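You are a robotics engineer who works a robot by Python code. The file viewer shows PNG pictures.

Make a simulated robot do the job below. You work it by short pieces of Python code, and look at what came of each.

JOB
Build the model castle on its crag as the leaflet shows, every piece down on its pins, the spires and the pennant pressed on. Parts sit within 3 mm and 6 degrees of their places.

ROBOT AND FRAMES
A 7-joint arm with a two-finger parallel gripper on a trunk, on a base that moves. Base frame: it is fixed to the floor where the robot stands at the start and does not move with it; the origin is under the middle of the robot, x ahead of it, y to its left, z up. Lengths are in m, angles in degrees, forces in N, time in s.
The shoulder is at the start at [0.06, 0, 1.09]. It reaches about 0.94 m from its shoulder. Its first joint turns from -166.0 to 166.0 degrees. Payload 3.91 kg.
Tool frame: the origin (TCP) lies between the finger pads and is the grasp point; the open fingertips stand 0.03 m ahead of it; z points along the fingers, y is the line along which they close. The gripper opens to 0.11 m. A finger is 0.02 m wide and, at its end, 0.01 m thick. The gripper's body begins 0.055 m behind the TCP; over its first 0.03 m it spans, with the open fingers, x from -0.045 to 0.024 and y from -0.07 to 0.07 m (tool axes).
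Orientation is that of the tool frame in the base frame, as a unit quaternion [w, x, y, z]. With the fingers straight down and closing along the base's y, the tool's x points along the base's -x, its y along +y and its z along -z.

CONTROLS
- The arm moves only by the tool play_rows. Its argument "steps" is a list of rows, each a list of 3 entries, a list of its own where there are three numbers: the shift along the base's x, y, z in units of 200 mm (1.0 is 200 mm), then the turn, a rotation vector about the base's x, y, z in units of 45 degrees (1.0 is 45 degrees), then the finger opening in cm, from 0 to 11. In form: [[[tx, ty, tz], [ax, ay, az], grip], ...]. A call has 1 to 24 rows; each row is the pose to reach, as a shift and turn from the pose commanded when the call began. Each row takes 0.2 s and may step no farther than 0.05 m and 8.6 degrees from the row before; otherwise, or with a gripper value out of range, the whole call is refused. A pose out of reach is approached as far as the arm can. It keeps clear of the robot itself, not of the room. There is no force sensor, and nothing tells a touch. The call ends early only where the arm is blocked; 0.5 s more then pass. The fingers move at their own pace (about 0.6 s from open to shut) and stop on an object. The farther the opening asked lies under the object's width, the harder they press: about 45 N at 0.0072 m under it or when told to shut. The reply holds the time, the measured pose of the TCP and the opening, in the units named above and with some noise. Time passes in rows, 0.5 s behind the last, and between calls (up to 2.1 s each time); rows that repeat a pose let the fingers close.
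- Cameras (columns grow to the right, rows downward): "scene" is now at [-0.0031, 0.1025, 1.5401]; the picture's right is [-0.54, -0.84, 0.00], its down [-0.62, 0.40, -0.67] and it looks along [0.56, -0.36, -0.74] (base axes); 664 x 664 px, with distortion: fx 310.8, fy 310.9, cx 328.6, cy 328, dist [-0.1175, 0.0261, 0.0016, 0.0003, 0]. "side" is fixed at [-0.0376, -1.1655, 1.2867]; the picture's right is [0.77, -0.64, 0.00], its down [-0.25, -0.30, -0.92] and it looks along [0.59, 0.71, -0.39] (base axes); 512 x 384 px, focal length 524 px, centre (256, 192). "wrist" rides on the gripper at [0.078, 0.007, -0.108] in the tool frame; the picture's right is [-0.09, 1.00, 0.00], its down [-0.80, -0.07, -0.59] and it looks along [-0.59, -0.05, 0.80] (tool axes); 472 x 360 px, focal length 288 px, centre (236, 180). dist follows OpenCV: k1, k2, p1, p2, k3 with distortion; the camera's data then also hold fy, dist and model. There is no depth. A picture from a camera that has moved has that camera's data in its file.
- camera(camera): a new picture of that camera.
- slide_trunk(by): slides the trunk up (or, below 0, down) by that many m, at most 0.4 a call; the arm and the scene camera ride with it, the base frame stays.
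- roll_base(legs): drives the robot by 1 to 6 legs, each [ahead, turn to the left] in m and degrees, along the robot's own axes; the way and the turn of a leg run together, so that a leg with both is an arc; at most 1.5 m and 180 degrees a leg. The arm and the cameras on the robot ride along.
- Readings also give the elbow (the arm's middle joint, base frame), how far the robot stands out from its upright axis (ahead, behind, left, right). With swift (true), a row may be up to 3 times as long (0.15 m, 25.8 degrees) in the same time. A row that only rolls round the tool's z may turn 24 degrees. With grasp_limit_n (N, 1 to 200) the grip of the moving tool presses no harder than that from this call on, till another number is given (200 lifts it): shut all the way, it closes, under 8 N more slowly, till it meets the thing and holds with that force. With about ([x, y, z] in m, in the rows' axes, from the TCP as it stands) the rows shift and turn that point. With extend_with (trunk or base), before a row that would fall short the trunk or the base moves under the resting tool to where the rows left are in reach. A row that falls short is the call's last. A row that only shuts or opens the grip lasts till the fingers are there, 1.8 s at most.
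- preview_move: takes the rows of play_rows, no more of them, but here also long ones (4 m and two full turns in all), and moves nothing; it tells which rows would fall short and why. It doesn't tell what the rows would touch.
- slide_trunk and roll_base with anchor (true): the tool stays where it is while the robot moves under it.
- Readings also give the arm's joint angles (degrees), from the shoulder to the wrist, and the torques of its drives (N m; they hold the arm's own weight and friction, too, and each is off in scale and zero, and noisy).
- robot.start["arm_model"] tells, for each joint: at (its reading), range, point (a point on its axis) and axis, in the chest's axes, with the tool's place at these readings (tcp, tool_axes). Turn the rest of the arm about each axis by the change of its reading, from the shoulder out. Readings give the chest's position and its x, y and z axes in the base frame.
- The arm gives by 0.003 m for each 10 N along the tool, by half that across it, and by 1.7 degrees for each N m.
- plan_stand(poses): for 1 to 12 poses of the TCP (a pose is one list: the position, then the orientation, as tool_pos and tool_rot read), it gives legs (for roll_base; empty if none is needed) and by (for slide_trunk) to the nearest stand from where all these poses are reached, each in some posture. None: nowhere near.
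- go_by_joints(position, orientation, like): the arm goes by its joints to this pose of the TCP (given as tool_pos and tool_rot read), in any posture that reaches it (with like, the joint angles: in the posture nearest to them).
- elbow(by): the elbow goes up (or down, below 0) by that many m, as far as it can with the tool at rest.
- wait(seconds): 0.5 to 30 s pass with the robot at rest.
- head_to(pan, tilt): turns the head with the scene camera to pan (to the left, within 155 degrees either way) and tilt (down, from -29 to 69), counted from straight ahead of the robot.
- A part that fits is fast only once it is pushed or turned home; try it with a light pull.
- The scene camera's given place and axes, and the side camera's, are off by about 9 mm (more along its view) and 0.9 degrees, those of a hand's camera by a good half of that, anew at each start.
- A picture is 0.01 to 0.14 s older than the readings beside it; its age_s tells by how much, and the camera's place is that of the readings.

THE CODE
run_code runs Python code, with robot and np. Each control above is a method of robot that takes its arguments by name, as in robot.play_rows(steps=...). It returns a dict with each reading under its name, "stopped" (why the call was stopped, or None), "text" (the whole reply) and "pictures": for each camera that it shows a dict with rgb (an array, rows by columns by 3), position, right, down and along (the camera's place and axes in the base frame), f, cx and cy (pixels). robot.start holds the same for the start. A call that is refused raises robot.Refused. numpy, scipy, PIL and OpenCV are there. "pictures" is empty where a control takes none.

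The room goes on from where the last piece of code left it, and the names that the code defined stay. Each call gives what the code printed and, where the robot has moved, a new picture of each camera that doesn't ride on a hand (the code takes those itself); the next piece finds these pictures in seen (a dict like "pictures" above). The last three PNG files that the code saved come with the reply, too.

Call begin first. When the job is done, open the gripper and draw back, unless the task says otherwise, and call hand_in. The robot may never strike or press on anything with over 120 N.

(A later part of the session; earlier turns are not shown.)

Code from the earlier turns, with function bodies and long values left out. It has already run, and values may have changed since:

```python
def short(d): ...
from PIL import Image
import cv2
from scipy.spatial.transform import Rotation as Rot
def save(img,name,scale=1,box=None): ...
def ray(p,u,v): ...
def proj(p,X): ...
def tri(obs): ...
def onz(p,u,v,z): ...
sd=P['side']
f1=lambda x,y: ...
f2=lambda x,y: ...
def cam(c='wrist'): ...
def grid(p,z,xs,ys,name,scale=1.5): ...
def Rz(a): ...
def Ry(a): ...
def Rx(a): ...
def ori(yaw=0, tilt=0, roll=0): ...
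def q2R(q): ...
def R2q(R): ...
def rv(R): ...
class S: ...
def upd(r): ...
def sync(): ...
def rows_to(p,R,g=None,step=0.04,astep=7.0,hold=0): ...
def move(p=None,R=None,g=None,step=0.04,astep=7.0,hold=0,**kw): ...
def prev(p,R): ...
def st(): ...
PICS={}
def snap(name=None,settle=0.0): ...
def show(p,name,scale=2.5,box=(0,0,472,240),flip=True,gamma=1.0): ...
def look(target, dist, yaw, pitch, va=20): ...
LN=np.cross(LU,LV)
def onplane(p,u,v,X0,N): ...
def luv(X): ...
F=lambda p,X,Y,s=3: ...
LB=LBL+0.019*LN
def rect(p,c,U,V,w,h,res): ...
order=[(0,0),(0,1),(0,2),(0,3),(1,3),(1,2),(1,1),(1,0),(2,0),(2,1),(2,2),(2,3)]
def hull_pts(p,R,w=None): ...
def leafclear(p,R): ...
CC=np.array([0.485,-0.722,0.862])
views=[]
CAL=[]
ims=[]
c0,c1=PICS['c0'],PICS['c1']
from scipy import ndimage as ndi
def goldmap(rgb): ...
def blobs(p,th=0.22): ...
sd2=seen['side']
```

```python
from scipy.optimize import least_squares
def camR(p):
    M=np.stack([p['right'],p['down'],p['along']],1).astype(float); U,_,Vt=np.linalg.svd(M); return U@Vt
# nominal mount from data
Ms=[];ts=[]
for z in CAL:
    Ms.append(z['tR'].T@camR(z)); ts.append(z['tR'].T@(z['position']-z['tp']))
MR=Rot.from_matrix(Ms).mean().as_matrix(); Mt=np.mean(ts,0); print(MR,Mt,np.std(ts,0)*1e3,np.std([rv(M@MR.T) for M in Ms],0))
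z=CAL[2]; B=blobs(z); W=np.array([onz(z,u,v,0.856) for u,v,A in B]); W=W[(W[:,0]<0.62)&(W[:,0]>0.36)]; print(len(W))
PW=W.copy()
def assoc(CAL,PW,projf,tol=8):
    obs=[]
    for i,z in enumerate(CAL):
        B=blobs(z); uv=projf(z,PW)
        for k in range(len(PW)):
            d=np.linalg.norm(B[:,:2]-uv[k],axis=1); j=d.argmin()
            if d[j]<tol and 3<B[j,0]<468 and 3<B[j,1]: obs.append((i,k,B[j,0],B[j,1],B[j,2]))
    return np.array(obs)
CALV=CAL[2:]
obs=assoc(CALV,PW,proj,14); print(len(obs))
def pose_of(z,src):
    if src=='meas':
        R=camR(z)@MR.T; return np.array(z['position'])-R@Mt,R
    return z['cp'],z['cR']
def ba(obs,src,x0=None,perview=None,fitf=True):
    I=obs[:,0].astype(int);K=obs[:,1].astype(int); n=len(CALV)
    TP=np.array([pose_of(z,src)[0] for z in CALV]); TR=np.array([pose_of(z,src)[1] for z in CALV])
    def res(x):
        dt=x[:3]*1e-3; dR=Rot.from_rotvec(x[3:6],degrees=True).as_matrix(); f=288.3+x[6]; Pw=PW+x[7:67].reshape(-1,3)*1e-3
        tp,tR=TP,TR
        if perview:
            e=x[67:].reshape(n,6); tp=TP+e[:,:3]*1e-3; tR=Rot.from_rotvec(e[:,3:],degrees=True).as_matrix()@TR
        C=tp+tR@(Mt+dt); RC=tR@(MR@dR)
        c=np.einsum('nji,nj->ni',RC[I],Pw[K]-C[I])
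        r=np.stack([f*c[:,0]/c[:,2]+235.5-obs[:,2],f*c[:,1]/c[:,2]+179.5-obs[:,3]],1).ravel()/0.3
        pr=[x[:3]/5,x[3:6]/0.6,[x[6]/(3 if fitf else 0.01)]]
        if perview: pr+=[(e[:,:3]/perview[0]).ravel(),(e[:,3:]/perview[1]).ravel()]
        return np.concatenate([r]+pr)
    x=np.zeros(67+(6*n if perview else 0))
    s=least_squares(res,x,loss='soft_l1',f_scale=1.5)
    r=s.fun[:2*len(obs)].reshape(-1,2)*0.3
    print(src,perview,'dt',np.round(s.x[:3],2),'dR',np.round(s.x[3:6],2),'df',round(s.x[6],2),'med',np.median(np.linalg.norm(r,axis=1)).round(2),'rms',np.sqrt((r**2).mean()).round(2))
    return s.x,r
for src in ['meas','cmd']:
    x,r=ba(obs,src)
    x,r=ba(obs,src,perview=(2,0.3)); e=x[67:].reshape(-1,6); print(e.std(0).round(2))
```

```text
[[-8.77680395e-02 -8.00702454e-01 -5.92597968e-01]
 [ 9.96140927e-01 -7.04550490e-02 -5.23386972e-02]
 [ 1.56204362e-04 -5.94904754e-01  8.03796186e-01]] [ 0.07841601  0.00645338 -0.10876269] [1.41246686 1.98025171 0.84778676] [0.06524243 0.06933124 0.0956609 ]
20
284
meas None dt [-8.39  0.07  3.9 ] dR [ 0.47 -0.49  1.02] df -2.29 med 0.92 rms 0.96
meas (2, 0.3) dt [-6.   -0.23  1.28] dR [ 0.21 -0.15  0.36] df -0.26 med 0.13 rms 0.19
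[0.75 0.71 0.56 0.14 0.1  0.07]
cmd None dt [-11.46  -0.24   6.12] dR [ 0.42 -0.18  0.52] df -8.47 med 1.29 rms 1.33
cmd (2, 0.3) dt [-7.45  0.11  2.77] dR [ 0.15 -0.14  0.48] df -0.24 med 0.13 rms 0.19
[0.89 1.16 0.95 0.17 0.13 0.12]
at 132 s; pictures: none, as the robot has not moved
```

```python
Mt0=np.array([0.078,0.007,-0.108])
def pose_of(z,src):
    if src=='meas':
        R=camR(z)@MR.T; return np.array(z['position'])-R@Mt,R
    if src=='tp': return z['tp'],camR(z)@MR.T
    return z['cp'],z['cR']
for src in ['tp']:
    x,r=ba(obs,src)
    x,r=ba(obs,src,perview=(2,0.3)); e=x[67:].reshape(-1,6); print(e.std(0).round(2))
for z,ee in zip(CALV,e):
    print(np.round(ee,2),'cam-tp',np.round((pose_of(z,'meas')[0]-z['tp'])*1e3,1),'cmd-tp',np.round((z['cp']-z['tp'])*1e3,1),np.round(z['tp'],3))
```

```text
tp None dt [-8.07 -0.81  4.87] dR [ 0.34  0.36 -0.15] df -1.26 med 0.95 rms 0.87
tp (2, 0.3) dt [-6.57  0.26  2.17] dR [ 0.22 -0.11  0.34] df -0.21 med 0.13 rms 0.19
[0.62 0.78 0.73 0.14 0.1  0.07]
[-1.13  0.17 -0.13  0.17 -0.1   0.13] cam-tp [-2.8  2.  -0.4] cmd-tp [-1.1  1.6  2.2] [ 0.483 -0.683  0.97 ]
[ 0.47 -0.77  0.14 -0.03 -0.01  0.02] cam-tp [-0.3 -1.1  0.3] cmd-tp [-0.9 -0.6  0.8] [ 0.492 -0.707  1.007]
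[ 0.82  0.54 -0.4  -0.38 -0.03  0.06] cam-tp [-2.   1.8 -0.8] cmd-tp [1.9 1.3 3.8] [ 0.497 -0.724  0.929]
[-0.07  0.1  -0.2   0.1   0.11  0.01] cam-tp [-1.3  0.8 -0.3] cmd-tp [-0.9  3.1  3.6] [ 0.512 -0.694  0.969]
[ 0.9  -0.48  0.51 -0.06 -0.05 -0.02] cam-tp [-1.1  1.2  0.6] cmd-tp [-0.4 -0.1  1.8] [ 0.498 -0.712  1.006]
[ 0.68  1.01  0.99 -0.03 -0.04 -0.16] cam-tp [0.5 1.9 1. ] cmd-tp [ 1.2 -0.2  3.8] [ 0.48  -0.677  0.929]
[-0.24  1.35  0.87 -0.01  0.03  0.  ] cam-tp [-1.7  2.4  0.8] cmd-tp [-0.7  0.1  2.1] [ 0.524 -0.708  0.97 ]
[ 0.43 -0.15  0.12 -0.02  0.02 -0.05] cam-tp [ 0.4  0.2 -0.4] cmd-tp [-0.2 -1.3  2.8] [ 0.492 -0.706  1.005]
[-0.35 -0.44  0.31  0.06  0.07 -0.05] cam-tp [-2.4  0.9 -0.7] cmd-tp [-1.9 -1.   3.8] [ 0.502 -0.752  0.929]
[ 0.2  -0.25  0.85 -0.05  0.17 -0.03] cam-tp [-1.8  0.6  0.3] cmd-tp [-2.1 -1.   2.7] [ 0.513 -0.69   0.97 ]
[-0.41 -0.28 -0.7   0.08 -0.22  0.02] cam-tp [0.3 1.8 0.6] cmd-tp [0.6 1.3 0.6] [ 0.479 -0.708  1.007]
[ 0.83 -0.52  0.99  0.06  0.19 -0.04] cam-tp [1.6 1.7 1. ] cmd-tp [-0.1  1.   5. ] [ 0.499 -0.697  0.928]
[ 0.11 -1.42  0.12  0.26 -0.04  0.04] cam-tp [-1.2  0.  -0.3] cmd-tp [-2.5 -1.8  2.2] [ 0.484 -0.68   0.97 ]
[-1.17 -1.12 -1.42 -0.19 -0.13  0.02] cam-tp [-1.  -0.4 -1.1] cmd-tp [-1.3 -0.4  1.5] [ 0.472 -0.715  1.006]
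[-0.85 -0.82 -0.67  0.05 -0.1   0.02] cam-tp [-1.1  1.3 -0.4] cmd-tp [-2.7  2.9  1.3] [ 0.493 -0.744  0.932]
[-0.18  0.21  0.91  0.17  0.13  0.04] cam-tp [0.1 2.4 1.8] cmd-tp [-0.5  1.2  2.5] [ 0.454 -0.697  0.97 ]
[ 0.12  1.76 -0.2  -0.17 -0.05 -0.07] cam-tp [-0.4  4.3  0.2] cmd-tp [-0.   1.6  3.1] [ 0.503 -0.711  0.945]
[-0.71  0.17 -1.46 -0.18  0.09  0.05] cam-tp [-2.5  1.1 -1. ] cmd-tp [-2.8  0.2  0.5] [ 0.506 -0.669  0.948]
[-0.84 -0.79 -0.35  0.05  0.1  -0.05] cam-tp [-2.6  2.2 -0.7] cmd-tp [-1.3 -2.2  0.9] [ 0.482 -0.7    0.947]
[ 0.68  0.71  0.81  0.01 -0.01  0.09] cam-tp [-1.4  2.6  0. ] cmd-tp [-0.1  1.4  1.1] [ 0.498 -0.688  0.947]
[-0.12 -0.22  0.37  0.18 -0.01 -0.13] cam-tp [-1.6  3.  -0.5] cmd-tp [-1.   0.   1.4] [ 0.487 -0.728  0.947]
[ 0.62  0.68 -0.73 -0.17 -0.06  0.1 ] cam-tp [-0.9  3.2  0.1] cmd-tp [-0.1  0.4  2.1] [ 0.52  -0.698  0.946]
[ 0.12  0.73 -0.87 -0.05 -0.03 -0.05] cam-tp [-0.9  2.1 -0.8] cmd-tp [-1.8  0.7  1.4] [ 0.5   -0.741  0.947]
at 132 s; pictures: none, as the robot has not moved
```

```python
def pose_of(z,src):
    R=camR(z)@MR.T
    a=np.array(z['position'])-R@Mt0
    if src=='meas': return a,R
    if src=='tp': return z['tp'],R
    if src=='avg': return (a+z['tp'])/2, Rot.from_matrix([R,R]).mean().as_matrix()
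    return z['cp'],z['cR']
Mt=Mt0
x,r=ba(obs,'avg',perview=(0.7,0.12),fitf=False); e=x[67:].reshape(-1,6); print(e.std(0).round(2))
HT=Mt+x[:3]*1e-3; HR=MR@Rot.from_rotvec(x[3:6],degrees=True).as_matrix(); PINS=PW+x[7:67].reshape(-1,3)*1e-3
print(HT); print(np.round(PINS[np.lexsort((PINS[:,1],np.round(PINS[:,0]/0.02)))]*1e3,1))
FF=288.3
def cproj(C,RC,X):
    c=(np.atleast_2d(X)-C)@RC; return np.stack([FF*c[:,0]/c[:,2]+235.5,FF*c[:,1]/c[:,2]+179.5],1)
def campose(z):
    p,R=pose_of(z,'avg'); return p+R@HT,R@HR
def pnp(z,P,tol=5):
    C,RC=campose(z); B=blobs(z); uv=cproj(C,RC,P); I=[];U=[]
    for k in range(len(P)):
        d=np.linalg.norm(B[:,:2]-uv[k],axis=1); j=d.argmin()
        if d[j]<tol and 4<B[j,0]<467 and 4<B[j,1]: I.append(k);U.append(B[j,:2])
    U=np.array(U); p0,R0_=pose_of(z,'avg')
    def res(x):
        R=Rot.from_rotvec(x[3:],degrees=True).as_matrix()@R0_; p=p0+x[:3]*1e-3
        return np.concatenate([(cproj(p+R@HT,R@HR,P[I])-U).ravel()/0.2,x[:3]/2,x[3:]/0.3])
    s=least_squares(res,np.zeros(6),loss='soft_l1')
    return p0+s.x[:3]*1e-3,Rot.from_rotvec(s.x[3:],degrees=True).as_matrix()@R0_,len(I)
T=np.array([0.56,-0.80,0.975]); move(T+[0,0,0.03],ori(-3)); 
seq=[[0,0,0],[0,0,-10],[0,0,-20],[0,0,-30],[0.5,0,-30],[1,0,-30],[1.5,0,-30],[1,0,-30],[0.5,0,-30],[0,0,-30],[0,0.5,-30],[0,1,-30],[0,1.5,-30],[0,1,-30],[0,0.5,-30],[0,0,-30],[0,0,-33],[0,0,-36],[0,0,-39],[0,0,-30],[0,0,0]]
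for d in seq:
    move(T+np.array(d)*1e-3); z=snap(None,0.5); p,R,n=pnp(z,PINS)
    print(d,n,'vis',np.round((p-T)*1e3,2),np.round(rv(R@S.cR.T),2),'tp-vis',np.round((z['tp']-p)*1e3,1),'cam-vis',np.round((pose_of(z,'meas')[0]-p)*1e3,1),np.round(rv(pose_of(z,'meas')[1]@R.T),2))
```

```text
avg (0.7, 0.12) dt [-6.54 -0.37  2.12] dR [ 0.29 -0.13  0.46] df -0.0 med 0.14 rms 0.2
[0.45 0.43 0.4  0.05 0.04 0.05]
[ 0.07146127  0.00663216 -0.10587748]
[[ 461.5 -886.4  869.5]
 [ 463.2 -858.   869.2]
 [ 464.8 -830.   869.1]
 [ 466.  -809.5  869.2]
 [ 467.7 -779.5  869.2]
 [ 469.  -759.   869.3]
 [ 470.6 -730.9  869.3]
 [ 472.3 -702.3  869.5]
 [ 490.  -888.3  869. ]
 [ 500.8 -704.1  869.3]
 [ 537.8 -853.9  869.4]
 [ 539.9 -818.   869. ]
 [ 540.3 -777.7  869.3]
 [ 541.8 -751.7  869.3]
 [ 557.1 -892.5  869. ]
 [ 567.8 -708.   869. ]
 [ 585.4 -893.3  870. ]
 [ 587.2 -865.1  869.6]
 [ 594.8 -738.2  869.3]
 [ 596.5 -709.7  869.2]]
[0, 0, 0] 8 vis [-2.47 -3.24 -0.92] [ 0.75 -0.03 -0.04] tp-vis [ 1.   0.1 -1.4] cam-vis [-0.5  1.3  0.3] [-0.54  0.15 -0.15]
[0, 0, -10] 9 vis [ -2.52  -3.76 -12.63] [ 0.96 -0.22  0.  ] tp-vis [0.4 0.2 0.3] cam-vis [-0.6  2.6  0.8] [-0.77  0.31 -0.13]
[0, 0, -20] 9 vis [ -1.79  -2.45 -22.92] [ 0.72 -0.09 -0.05] tp-vis [ 0.1  0.6 -0.4] cam-vis [-0.   2.   0.9] [-0.48  0.21 -0.08]
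[0, 0, -30] 9 vis [ -0.11  -1.99 -31.8 ] [ 0.78 -0.03 -0.  ] tp-vis [ 0.4  0.1 -0.9] cam-vis [ 0.   1.8 -0.6] [-0.5   0.08 -0.11]
[0.5, 0, -30] 9 vis [ -0.08  -1.98 -31.75] [ 0.78 -0.04 -0.01] tp-vis [ 0.4 -0.   0. ] cam-vis [ 0.1  1.8 -0.6] [-0.49  0.09 -0.1 ]
[1, 0, -30] 8 vis [  0.97  -2.03 -31.85] [ 0.63 -0.   -0.05] tp-vis [ 0.5  0.  -0.9] cam-vis [-0.2  2.  -0.7] [-0.34  0.13 -0.09]
[1.5, 0, -30] 8 vis [  1.87  -2.48 -30.93] [ 0.75 -0.09 -0.05] tp-vis [ 0.4  0.4 -0.5] cam-vis [ 0.5  2.3 -0.7] [-0.42  0.22 -0.03]
[1, 0, -30] 8 vis [  1.03  -0.99 -31.4 ] [ 0.64 -0.01 -0.07] tp-vis [ 1.1  0.6 -1. ] cam-vis [-0.3  2.6  0.6] [-0.39  0.09 -0.04]
[0.5, 0, -30] 8 vis [  1.08  -0.93 -31.49] [ 0.59  0.06 -0.07] tp-vis [ 1.   0.5 -1. ] cam-vis [-0.3  2.6  0.5] [-0.35  0.03 -0.03]
[0, 0, -30] 9 vis [  0.14  -0.79 -31.72] [ 0.65 -0.02 -0.05] tp-vis [ 1.6 -0.8 -0.8] cam-vis [-0.5  1.2  0.2] [-0.46  0.25 -0.11]
[0, 0.5, -30] 8 vis [  0.47   0.21 -30.75] [ 0.65 -0.01 -0.02] tp-vis [ 0.5  0.6 -1.1] cam-vis [ 0.2  1.5 -0.1] [-0.42  0.12 -0.08]
[0, 1, -30] 8 vis [  0.3   -0.87 -30.69] [ 0.63  0.08 -0.05] tp-vis [ 0.4  0.6 -0.3] cam-vis [-0.5  1.1 -1. ] [-0.35  0.08 -0.09]
[0, 1.5, -30] 9 vis [-6.400e-01 -2.000e-02 -3.083e+01] [ 0.87 -0.14  0.02] tp-vis [ 0.8  0.3 -0.9] cam-vis [-0.8  2.6  0.7] [-0.6   0.24 -0.14]
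[0, 1, -30] 9 vis [ -0.35   0.26 -30.2 ] [ 0.61 -0.05 -0.05] tp-vis [2.6 0.2 0.4] cam-vis [0.3 1.6 0.5] [-0.42  0.19 -0.06]
[0, 0.5, -30] 8 vis [  0.58  -0.86 -30.02] [ 0.57  0.15 -0.1 ] tp-vis [1.1 0.3 0.6] cam-vis [-0.7  1.6  1. ] [-0.34  0.02 -0.04]
[0, 0, -30] 8 vis [  0.63  -0.82 -30.04] [ 0.56  0.16 -0.09] tp-vis [1.1 0.2 0.7] cam-vis [-0.6  1.7  1.2] [-0.33  0.01 -0.04]
[0, 0, -33] 9 vis [ 1.000e-02 -8.000e-01 -3.311e+01] [ 0.53 -0.17 -0.07] tp-vis [-0.   0.2 -0.7] cam-vis [-0.4  1.8  0.9] [-0.27  0.28 -0.12]
[0, 0, -36] 9 vis [ -0.08  -1.31 -36.55] [ 0.85 -0.29  0.02] tp-vis [0.5 1.1 0.7] cam-vis [-0.7  2.9 -0.1] [-0.67  0.41 -0.1 ]
[0, 0, -39] 9 vis [  0.31  -1.13 -39.33] [ 0.68 -0.05 -0.02] tp-vis [ 0.4 -0.7 -0.6] cam-vis [-0.6  1.9  0.3] [-0.34  0.23 -0.06]
[0, 0, -30] 9 vis [ -0.68  -1.17 -30.82] [ 0.87 -0.06  0.01] tp-vis [0.2 1.4 0.6] cam-vis [-0.4  2.4 -0.3] [-0.58  0.21 -0.14]
[0, 0, 0] 8 vis [-0.11 -1.27 -0.29] [ 0.76 -0.23 -0.02] tp-vis [ 0.8  0.3 -1.3] cam-vis [ 0.6  3.1 -0.3] [-0.71  0.17 -0.15]
at 154 s; pictures: scene, side
```

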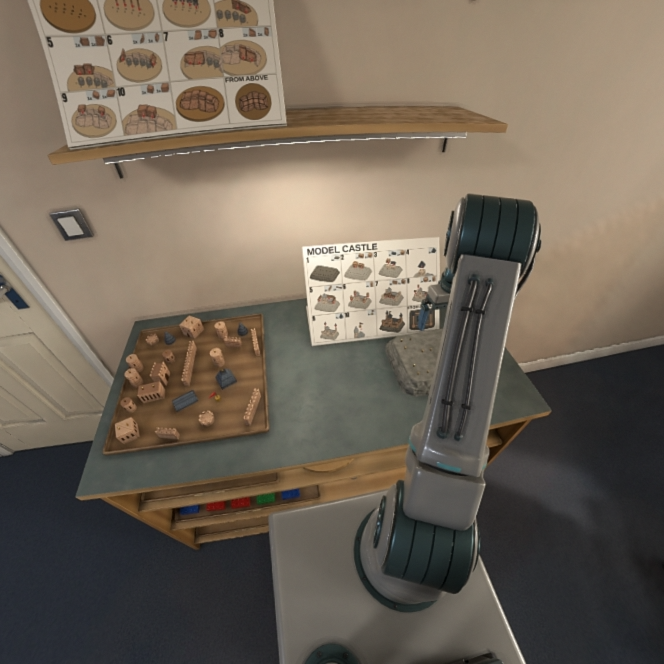

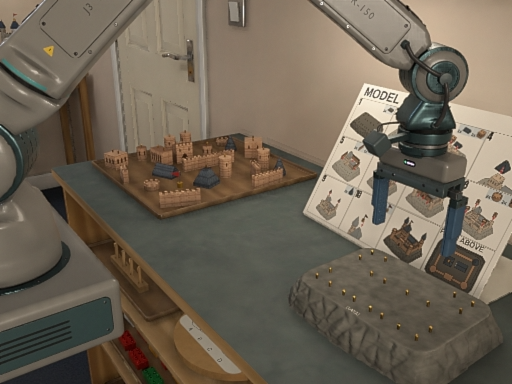

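```python
np.set_printoptions(suppress=True,linewidth=200)
T=np.array([0.52,-0.80,0.945]); move(T,ori(-3))
def gray(z): return cv2.cvtColor(z['rgb'],cv2.COLOR_RGB2GRAY)
ref=snap(None,0.5); Bref=blobs(ref); Bref=Bref[(Bref[:,0]>10)&(Bref[:,0]<460)&(Bref[:,1]>8)]
C,RC=campose(ref)
def back(C,RC,uv,z):
    uv=np.atleast_2d(uv); d=np.c_[(uv[:,0]-235.5)/FF,(uv[:,1]-179.5)/FF,np.ones(len(uv))]@RC.T
    return C+d*((z-C[2])/d[:,2])[:,None]
Pref=back(C,RC,Bref[:,:2],0.8693); print(len(Pref)); p_ref,R_ref=pose_of(ref,'avg')
def rel(z):
    p,R,n=pnp(z,Pref); pt=p+R@[0,0,0.04]-(p_ref+R_ref@[0,0,0.04])
    return np.round(pt*1e3,2),np.round(rv(R@R_ref.T),2)
def test(d,**k):
    move(T+np.array(d)*1e-3,**k); z=snap(); print(d,*rel(z),'tp',np.round((S.p-ref['tp'])*1e3,1),S.j)
for i in range(5): test([0,0,0])
for i in range(2): test([0,0,0],hold=10)
for i in range(1,9): test([0.25*i,0,0])
for i in range(1,9): test([2,0.25*i,0])
for i in range(1,9): test([2,2,-1*i])
```

```text
15
[0, 0, 0] [-0.01  0.02 -0.07] [-0.04 -0.07  0.01] tp [-1.3  0.6 -0.8] [ 29.2  36.8  -5.2  98.7   4.7  44.7 -37.8]
[0, 0, 0] [ 0.05  0.07 -0.05] [-0.1   0.03 -0.01] tp [-1.3  0.5 -0.8] [ 29.2  36.9  -5.2  98.7   4.7  44.7 -37.8]
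[0, 0, 0] [0.05 0.01 0.05] [-0.01  0.07  0.  ] tp [-1.3  0.5 -0.8] [ 29.2  36.8  -5.2  98.7   4.7  44.7 -37.8]
[0, 0, 0] [ 0.05  0.09 -0.09] [-0.12  0.02 -0.01] tp [-1.3  0.6 -0.8] [ 29.2  36.8  -5.2  98.7   4.7  44.7 -37.8]
[0, 0, 0] [ 0.01 -0.02  0.06] [ 0.04 -0.02  0.01] tp [-1.3  0.5 -0.8] [ 29.2  36.8  -5.2  98.7   4.7  44.7 -37.8]
[0, 0, 0] [-0.02 -0.03  0.  ] [ 0.03 -0.04  0.01] tp [-1.3  0.5 -0.8] [ 29.2  36.8  -5.2  98.7   4.7  44.7 -37.8]
[0, 0, 0] [-0.01 -0.03  0.06] [ 0.05 -0.02  0.02] tp [-1.3  0.6 -0.8] [ 29.2  36.8  -5.2  98.7   4.7  44.7 -37.8]
[0.25, 0, 0] [-0.01 -0.03  0.  ] [ 0.03 -0.04  0.01] tp [-1.3  0.5 -0.8] [ 29.2  36.8  -5.2  98.7   4.7  44.7 -37.8]
[0.5, 0, 0] [ 0.79 -1.23  0.05] [0.07 0.04 0.01] tp [-0.6 -0.8 -0.1] [ 29.3  37.   -5.2  98.3   4.7  44.8 -37.8]
[0.75, 0, 0] [ 0.79 -1.33 -0.  ] [0.13 0.06 0.01] tp [-0.7 -0.8  0. ] [ 29.3  37.   -5.2  98.3   4.7  44.8 -37.8]
[1.0, 0, 0] [ 1.05 -0.45 -0.23] [0.03 0.04 0.01] tp [ 0.6  0.7 -0.9] [ 29.2  37.   -5.2  98.4   4.7  44.8 -37.7]
[1.25, 0, 0] [ 1.12 -0.4  -0.31] [0.08 0.01 0.03] tp [ 0.7  0.7 -0.9] [ 29.2  37.   -5.2  98.4   4.7  44.8 -37.7]
[1.5, 0, 0] [ 2.17 -0.73 -0.23] [ 0.    0.09 -0.02] tp [ 0.4  0.5 -1.6] [ 29.2  37.1  -5.2  98.2   4.7  44.9 -37.7]
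[1.75, 0, 0] [ 2.2  -0.66 -0.35] [0.06 0.04 0.01] tp [ 0.4  0.6 -1.6] [ 29.2  37.1  -5.2  98.2   4.7  44.9 -37.7]
[2.0, 0, 0] [ 3.04 -0.72 -0.56] [-0.06  0.11 -0.01] tp [ 1.8  0.3 -2.1] [ 29.1  37.2  -5.2  98.1   4.7  44.9 -37.7]
[2, 0.25, 0] [ 3.6  -1.3  -0.28] [ 0.09  0.01 -0.  ] tp [ 2.7  0.8 -2.4] [ 29.1  37.3  -5.2  97.9   4.7  45.  -37.6]
[2, 0.5, 0] [ 3.73 -1.03 -0.33] [-0.03  0.15 -0.02] tp [ 2.7  0.9 -2.4] [ 29.1  37.3  -5.2  97.9   4.7  45.  -37.6]
[2, 0.75, 0] [2.89 0.15 0.57] [ 0.07  0.06 -0.  ] tp [0.9 0.8 0.4] [ 29.1  37.1  -5.2  98.2   4.7  45.  -37.6]
[2, 1.0, 0] [3.11 0.13 0.49] [ 0.02  0.2  -0.01] tp [1.1 0.6 0.3] [ 29.   37.1  -5.2  98.1   4.7  45.  -37.6]
[2, 1.25, 0] [3.11 0.14 0.46] [ 0.01  0.2  -0.01] tp [1.1 0.6 0.3] [ 29.1  37.1  -5.2  98.1   4.7  45.  -37.6]
[2, 1.5, 0] [3.07 0.08 0.5 ] [ 0.03  0.14 -0.02] tp [1.1 0.6 0.2] [ 29.1  37.1  -5.2  98.1   4.7  45.  -37.6]
[2, 1.75, 0] [3.05 0.09 0.47] [ 0.03  0.13 -0.01] tp [1.1 0.6 0.2] [ 29.1  37.1  -5.2  98.1   4.7  45.  -37.6]
[2, 2.0, 0] [3.02 0.08 0.43] [ 0.04  0.12 -0.  ] tp [1.1 0.6 0.2] [ 29.1  37.1  -5.2  98.1   4.7  45.  -37.6]
[2, 2, -1] [ 4.04 -0.32 -0.81] [-0.04  0.13 -0.  ] tp [ 2.4  0.6 -1.6] [ 29.   37.3  -5.2  97.9   4.7  45.  -37.5]
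[2, 2, -2] [ 3.22  0.04 -1.87] [-0.    0.12  0.01] tp [ 1.9  1.  -2.4] [ 29.1  37.3  -5.2  98.1   4.7  44.7 -37.6]
[2, 2, -3] [ 3.33  0.99 -3.16] [-0.18  0.18 -0.06] tp [ 0.7  1.4 -4.2] [ 29.   37.4  -5.2  98.3   4.7  44.6 -37.5]
[2, 2, -4] [ 3.07  1.06 -3.73] [-0.06  0.16 -0.03] tp [ 2.2  1.1 -5.8] [ 29.   37.4  -5.2  98.4   4.7  44.4 -37.5]
[2, 2, -5] [ 2.82 -0.02 -5.15] [0.06 0.08 0.01] tp [ 1.7  0.4 -7.1] [ 29.1  37.6  -5.2  98.3   4.7  44.4 -37.6]
[2, 2, -6] [ 2.86  0.06 -6.12] [ 0.02  0.09 -0.01] tp [ 0.3  0.3 -7.1] [ 29.1  37.7  -5.1  98.3   4.7  44.2 -37.6]
[2, 2, -7] [ 3.18  1.21 -7.35] [-0.05  0.2  -0.02] tp [ 1.9  1.6 -8.1] [ 29.   37.8  -5.1  98.4   4.8  44.  -37.5]
[2, 2, -8] [ 3.06  1.13 -8.44] [-0.05  0.1  -0.02] tp [  1.3   2.2 -10.8] [ 29.   37.9  -5.1  98.5   4.8  43.9 -37.5]
at 172 s; pictures: scene, side
```

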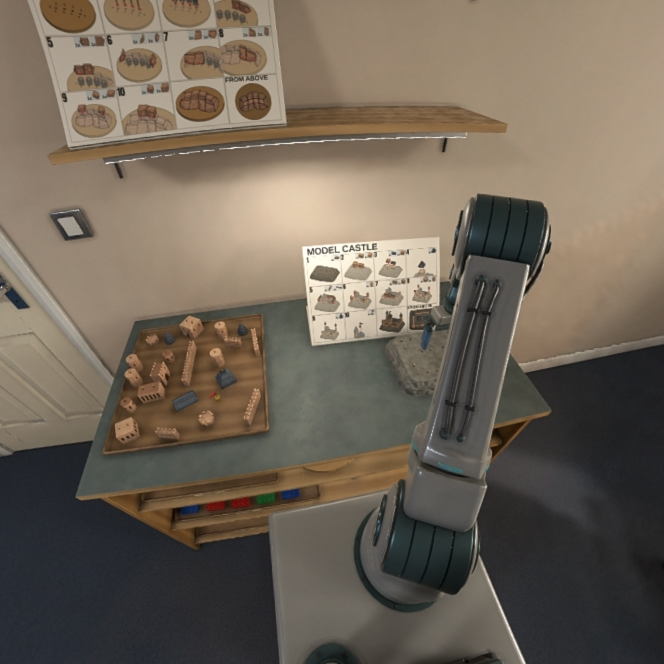

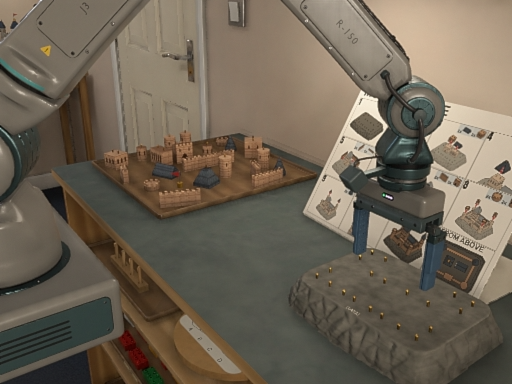

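```python
move(T+[0,0,0.01]); z=snap(None,0.5); print(*rel(z),S.j)
for by in [-0.002]*4+[-0.005,0.005,0.005,0.003,-0.008,0.008]:
    try:
        r=upd(robot.slide_trunk(by=by)); z=snap(); print(by,*rel(z),'tp',np.round((S.p-ref['tp'])*1e3,1),S.j,r['trunk travel left (down, up)'],r['time_s'])
    except robot.Refused as e: print(e)
for i in range(2):
    r=upd(robot.play_rows(steps=[[[0,0,0],[0,0,0],11]])); z=snap(); print('zero',*rel(z),S.j)
```

```text
[ 0.77 -1.06 10.86] [0.11 0.03 0.02] [ 29.2  36.   -5.3  98.1   4.5  46.1 -37.7]
-0.002 [ 0.85 -1.21  9.38] [ 0.11 -0.03  0.02] tp [-0.1 -0.5  8.2] [ 27.9  36.1  -7.   98.1   6.   46.2 -38.8] [-0.533, 0.077] 173.5
-0.002 [ 1.05 -1.07  7.27] [0.1  0.13 0.02] tp [-0.7 -0.5  6.5] [ 28.   36.3  -7.   98.1   6.   46.  -38.8] [-0.531, 0.079] 174.1
-0.002 [ 0.87 -1.2   5.47] [0.09 0.06 0.06] tp [-1.3  1.4  3.2] [ 28.1  36.1  -6.9  98.1   5.8  46.2 -38.7] [-0.529, 0.081] 174.8
-0.002 [ 1.06 -1.18  2.99] [0.06 0.02 0.02] tp [ 0.9 -0.3  1.8] [ 28.1  36.3  -6.8  98.1   5.9  45.9 -38.7] [-0.527, 0.083] 175.3
-0.005 [ 1.15 -1.14 -2.06] [0.02 0.14 0.01] tp [-0.1 -0.1 -3.6] [ 27.9  36.3  -7.   98.1   6.   45.9 -38.8] [-0.522, 0.088] 176.0
0.005 [ 1.04 -0.85  3.07] [-0.07  0.02  0.01] tp [0.3 0.7 2.6] [ 27.9  35.8  -7.1  98.    5.9  46.5 -38.8] [-0.527, 0.083] 176.6
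0.005 [ 1.15 -0.88  7.12] [0.11 0.06 0.  ] tp [-1.   0.8  6.6] [ 27.9  36.1  -7.1  98.    6.   46.2 -38.8] [-0.532, 0.078] 177.5
0.003 [ 1.19 -1.06 10.67] [0.08 0.09 0.03] tp [-0.1 -0.7  8.9] [ 28.1  36.1  -6.7  98.    5.7  46.2 -38.6] [-0.535, 0.075] 178.2
-0.008 [ 1.37 -0.88  3.03] [0.01 0.19 0.01] tp [-0.1 -0.7  2.2] [ 28.2  36.3  -6.7  98.1   5.8  45.9 -38.6] [-0.527, 0.083] 178.9
0.008 [ 1.45 -0.96 10.98] [0.13 0.07 0.01] tp [ 0.1 -0.6  9.5] [ 27.9  36.   -7.   98.    5.9  46.4 -38.7] [-0.535, 0.075] 179.6
zero [ 1.32 -0.92 11.04] [0.09 0.07 0.01] [ 27.9  36.   -7.   98.    5.9  46.4 -38.7]
zero [ 1.32 -0.97 11.17] [0.08 0.05 0.  ] [ 27.9  36.   -7.   98.    5.9  46.4 -38.7]
at 180 s; pictures: scene, side
```

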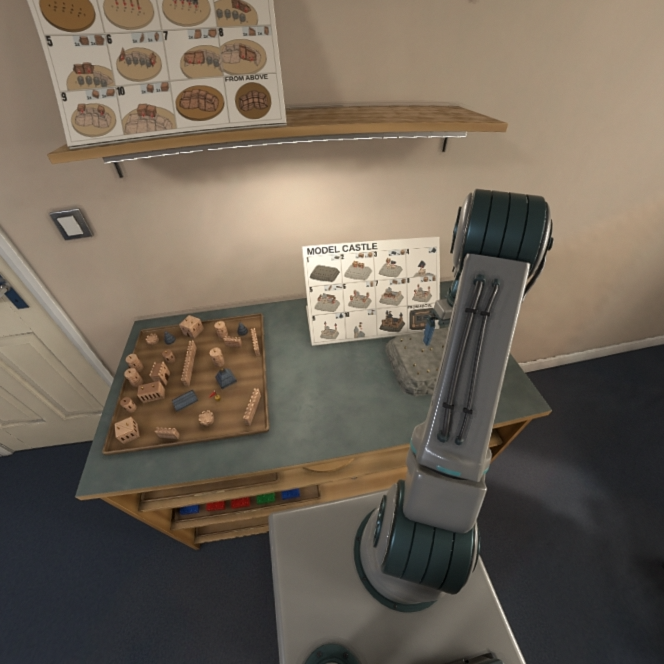

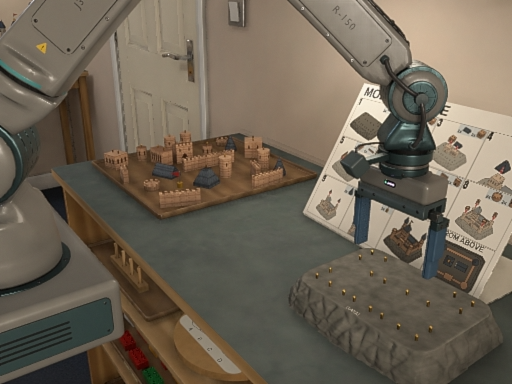

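```python
sync(); move([0.50,-0.76,1.02],ori(-3))
def cray(C,RC,u,v):
    d=RC@np.array([(u-235.5)/FF,(v-179.5)/FF,1]); return d/np.linalg.norm(d)
def ctri(obs):
    A=np.zeros((3,3));b=np.zeros(3)
    for (C,RC),u,v in obs:
        d=cray(C,RC,u,v); M=np.eye(3)-np.outer(d,d); A+=M; b+=M@C
    X=np.linalg.solve(A,b)
    return X,np.array([cproj(C,RC,X)[0]-[u,v] for (C,RC),u,v in obs])
# mask of the robot's own gripper at full opening
stack=np.stack([z['rgb'].astype(float) for z in CAL]); 
def selfmask(z):
    a=z['rgb'].astype(float); blue=(a[...,2]>a[...,0]*1.35+3)
    m=ndi.binary_dilation(ndi.binary_opening(blue,iterations=1),iterations=4)
    vv,uu=np.mgrid[:360,:472]; m|=vv>(232-uu*(30/472))-5
    return m
sift=cv2.SIFT_create()
def feats(z):
    g=cv2.resize(gray(z),None,fx=2,fy=2,interpolation=cv2.INTER_CUBIC); mk=cv2.resize((~selfmask(z)).astype(np.uint8)*255,None,fx=2,fy=2)
    k,d=sift.detectAndCompute(g,mk); return (np.array([q.pt for q in k])+0.5)/2-0.5,d
bf=cv2.BFMatcher(); Lp=[]
for a in ['L0','L1']:
  ka,da=feats(PICS[a])
  for (i,j) in order:
    zb=PICS[f'cell{i}{j}']; kb,db=feats(zb)
    for m,n in bf.knnMatch(da,db,k=2):
        if m.distance<0.6*n.distance:
            ca,cb=campose(PICS[a]),campose(zb)
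            X,e=ctri([(ca,*ka[m.queryIdx]),(cb,*kb[m.trainIdx])])
            ang=np.degrees(np.arccos(cray(*ca,*ka[m.queryIdx])@cray(*cb,*kb[m.trainIdx])))
            if np.abs(e).max()<1.2 and ang>12 and abs((X-LB)@LN)<0.04: Lp.append(X)
Lp=np.array(Lp); 
for it in range(3):
    c=Lp.mean(0); n=np.linalg.svd(Lp-c)[2][2]; d=(Lp-c)@n; Lp=Lp[np.abs(d)<2.5*d.std()]
n*=np.sign(n[2]); print(len(Lp),c,n,d.std(),(c-LB)@LN)
LB=LB-n*((LB-c)@n); LN=n
for z in [0.81,0.87,0.93,1.0]:
    print(z,[round(c[0]-(n[1]*(y-c[1])+n[2]*(z-c[2]))/n[0],3) for y in (-0.45,-0.7,-0.8,-0.87)])
```

```text
877 [ 0.72942376 -0.69680861  0.94931043] [-0.86504978  0.10630691  0.4902935 ] 0.0012394592346020824 -0.002514244663683593
0.81 [np.float64(0.681), np.float64(0.65), np.float64(0.638), np.float64(0.629)]
0.87 [np.float64(0.715), np.float64(0.684), np.float64(0.672), np.float64(0.663)]
0.93 [np.float64(0.749), np.float64(0.718), np.float64(0.706), np.float64(0.697)]
1.0 [np.float64(0.788), np.float64(0.758), np.float64(0.745), np.float64(0.737)]
at 182 s; pictures: scene, side
```

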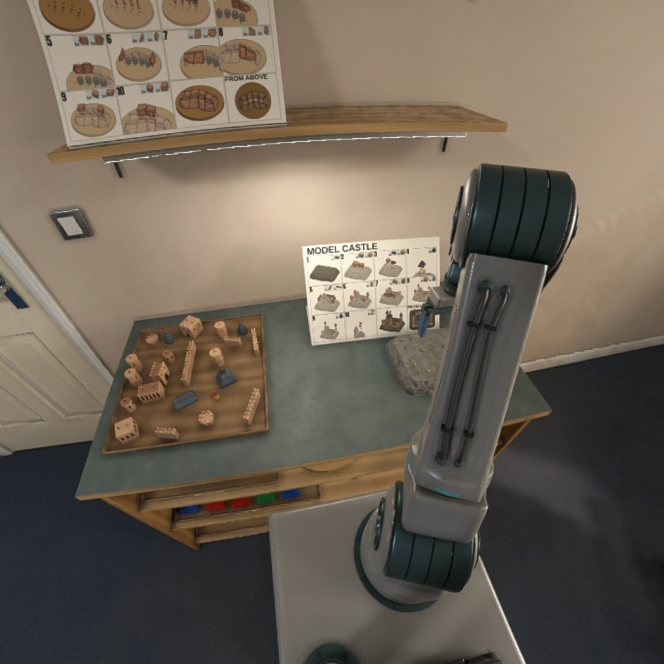

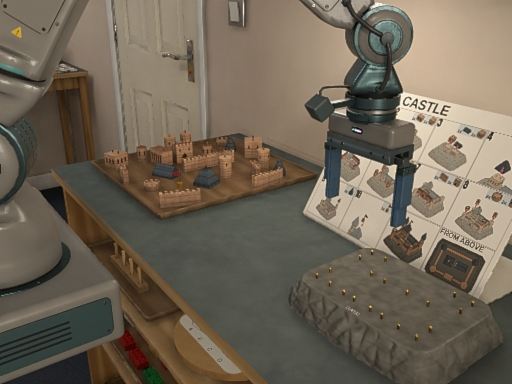

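```python
def grip(g,force=None,hold=0):
    S.g=g; kw={} if force is None else {'grasp_limit_n':force}
    r=upd(robot.play_rows(steps=[[[0,0,0],[0,0,0],float(g)]]*(1+hold),**kw)); return S.w
def overlay(z,segs,pose,scale=3,box=(0,0,472,240),flip=True,gamma=0.8,pts=None):
    a=show(z,None,scale,box,False,gamma).copy(); C,RC=pose
    def tp(X): 
        uv=(cproj(C,RC,X)-box[:2]+0.5)*scale-0.5; return (uv*16).astype(int)
    for sg in segs:
        X=sg[0] if isinstance(sg,tuple) else sg; col=sg[1] if isinstance(sg,tuple) else (0,255,0)
        X=np.array(X)
        if ((X-C)@RC)[:,2].min()<0.01: continue
        cv2.polylines(a,[tp(X)],False,col,1,cv2.LINE_AA,4)
    if pts is not None:
        for q in tp(pts): cv2.circle(a,tuple(int(t) for t in q),24,(255,0,255),-1,cv2.LINE_AA,4)
    return np.ascontiguousarray(a[::-1,::-1]) if flip else a
def sv(a,name): Image.fromarray(np.ascontiguousarray(a)).save(name)
ims=[];FG={}
for g in [8,4,1.2]:
    w=grip(g); z=snap(None,0.5); w=S.w; FG[g]=z; print(g,w)
    segs=[]
    for s in(-1,1):
        segs.append([[0.01,s*w/2,-0.05],[0.01,s*w/2,0.03],[-0.01,s*w/2,0.03],[-0.01,s*w/2,-0.05]])
        segs.append(([[0.01,s*w/2,0.03],[0.01,s*(w/2+0.01),0.03],[0.01,s*(w/2+0.01),-0.05]],(255,255,0)))
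    ims.append(overlay(z,segs,(HT,HR),3,(76,90,396,240)))
sv(np.vstack(ims),'a.png')
grip(4); a=cam('side'); save(a,'b.png',5,(290,60,430,240))
```

```text
8 0.0802
4 0.0399
1.2 0.0118
at 185 s; pictures: scene, side, a.png, b.png
```

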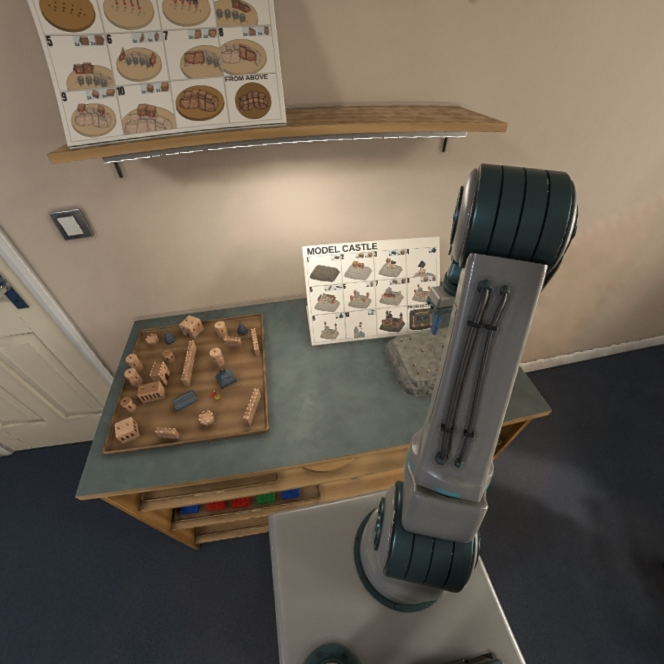

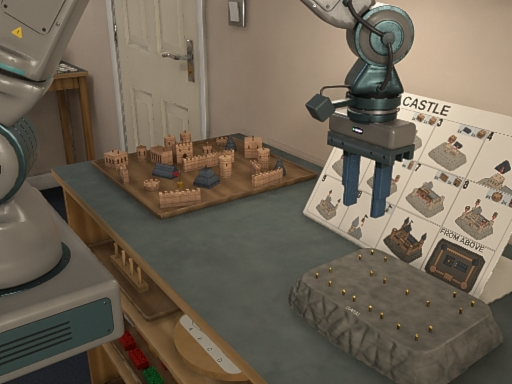

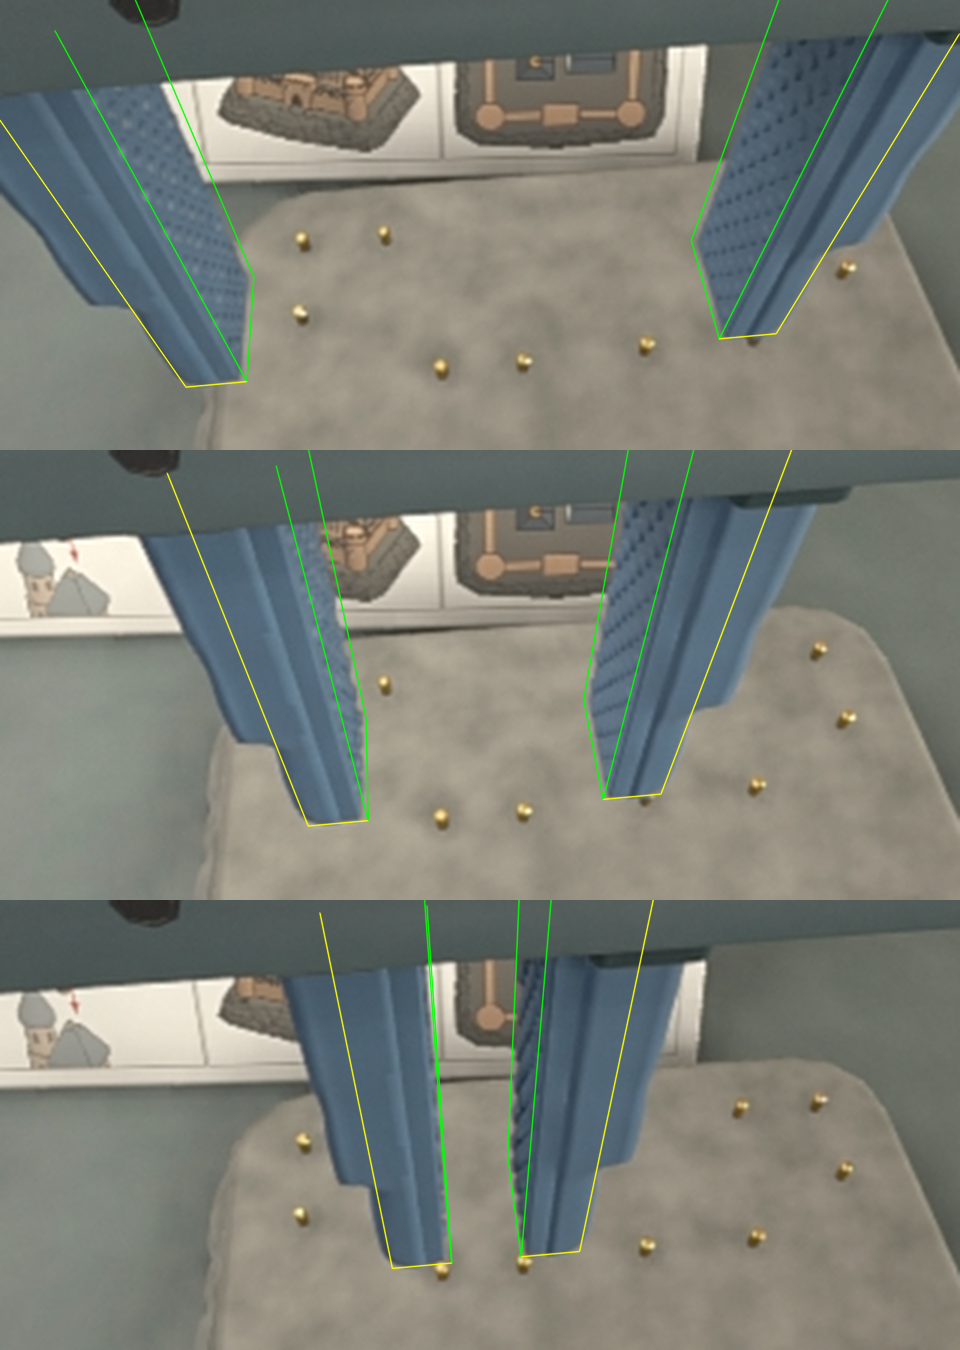

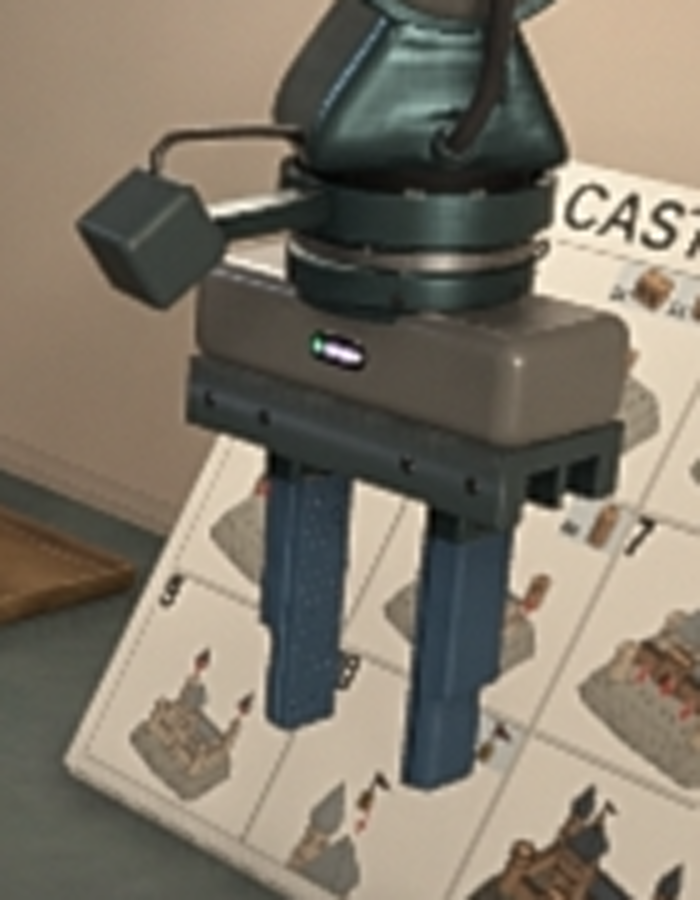

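```python
grip(11)
move([0.48,-0.65,1.10],ori(-4)); move([0.40,-0.50,1.12],ori(-4))
r=robot.roll_base(legs=[[-0.12,0],[0,89.6],[0.39,0],[0,-90]]); print(r['robot x, y, heading'],r['stopped']); sync()
bx,by,bh=r['robot x, y, heading']
dist=((0.3625+0.075*by)-bx)*np.cos(np.radians(4.3)); print(dist)
r=robot.roll_base(legs=[[0,float(-4.3-bh)],[float(dist-0.288),0]]); print(r['robot x, y, heading'],r['stopped']); sync(); st()
robot.head_to(pan=-10,tilt=50)
```

```text
[-0.0505, -0.0908, -4.8] None
0.40504662938656677
[0.0645, -0.1004, -4.6] None
p [ 0.4252 -0.1234  1.119 ] err mm [0. 0. 0.] rot err [0. 0. 0.] w 0.1101 j [  4.   -8.6   4.3 129.    0.7  59.3  -0.1] elbow [0.1059, -0.0976, 1.472] base [0.0644, -0.1004, -4.6] chest z 1.0874
at 204 s; pictures: scene, side
```

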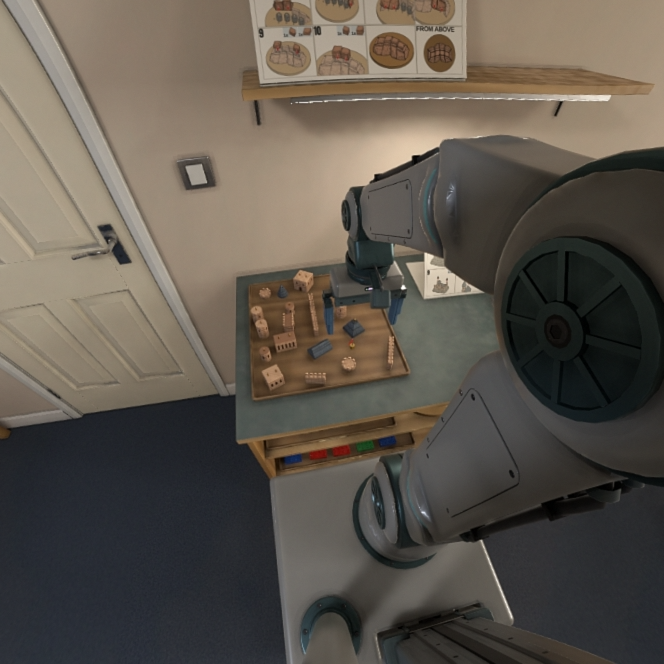

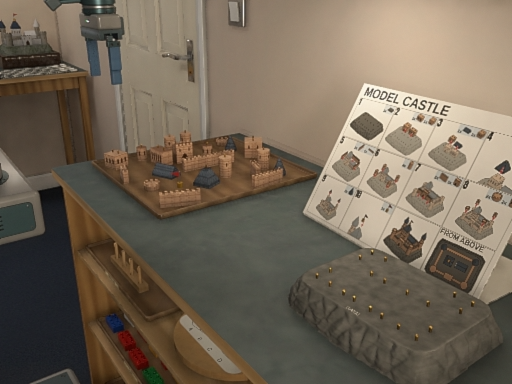

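```python
SUR=[]
def goview(p,R,lst=None,name=None):
    t=prev(p,R)
    if 'every row' not in t: print('skip',np.round(p,3),t[:120]); return None
    move(p,R); z=snap(name,0.5)
    if lst is not None: lst.append(z)
    return z
for k,y in enumerate([0.05,-0.08,-0.21]):
    xs=[0.50,0.58,0.66,0.73,0.80]
    for x in (xs if k%2==0 else xs[::-1]):
        goview([x+0.075*y,y,0.965],ori(-4,0),SUR)
for k,x in enumerate([0.79,0.67,0.54]):
    ys=[-0.24,-0.14,-0.04,0.06]
    for y in (ys if k%2==0 else ys[::-1]):
        goview([x,y,0.965],ori(80,0),SUR)
for k,x in enumerate([0.54,0.67,0.79]):
    ys=[0.07,-0.03,-0.13,-0.23]
    for y in (ys if k%2==0 else ys[::-1]):
        goview([x,y,0.965],ori(-90,0),SUR)
move([0.5,-0.1,1.0],ori(-4)); print(len(SUR))
ims=[show(z,None,0.7) for z in SUR]
for i,a in enumerate(ims): cv2.putText(a,str(i),(5,15),0,0.5,(0,255,255),1)
while len(ims)%5: ims.append(ims[0]*0)
sv(np.vstack([np.hstack(ims[k:k+5]) for k in range(0,len(ims),5)]),'a.png')
```

```text
39
at 272 s; pictures: scene, side, a.png
```

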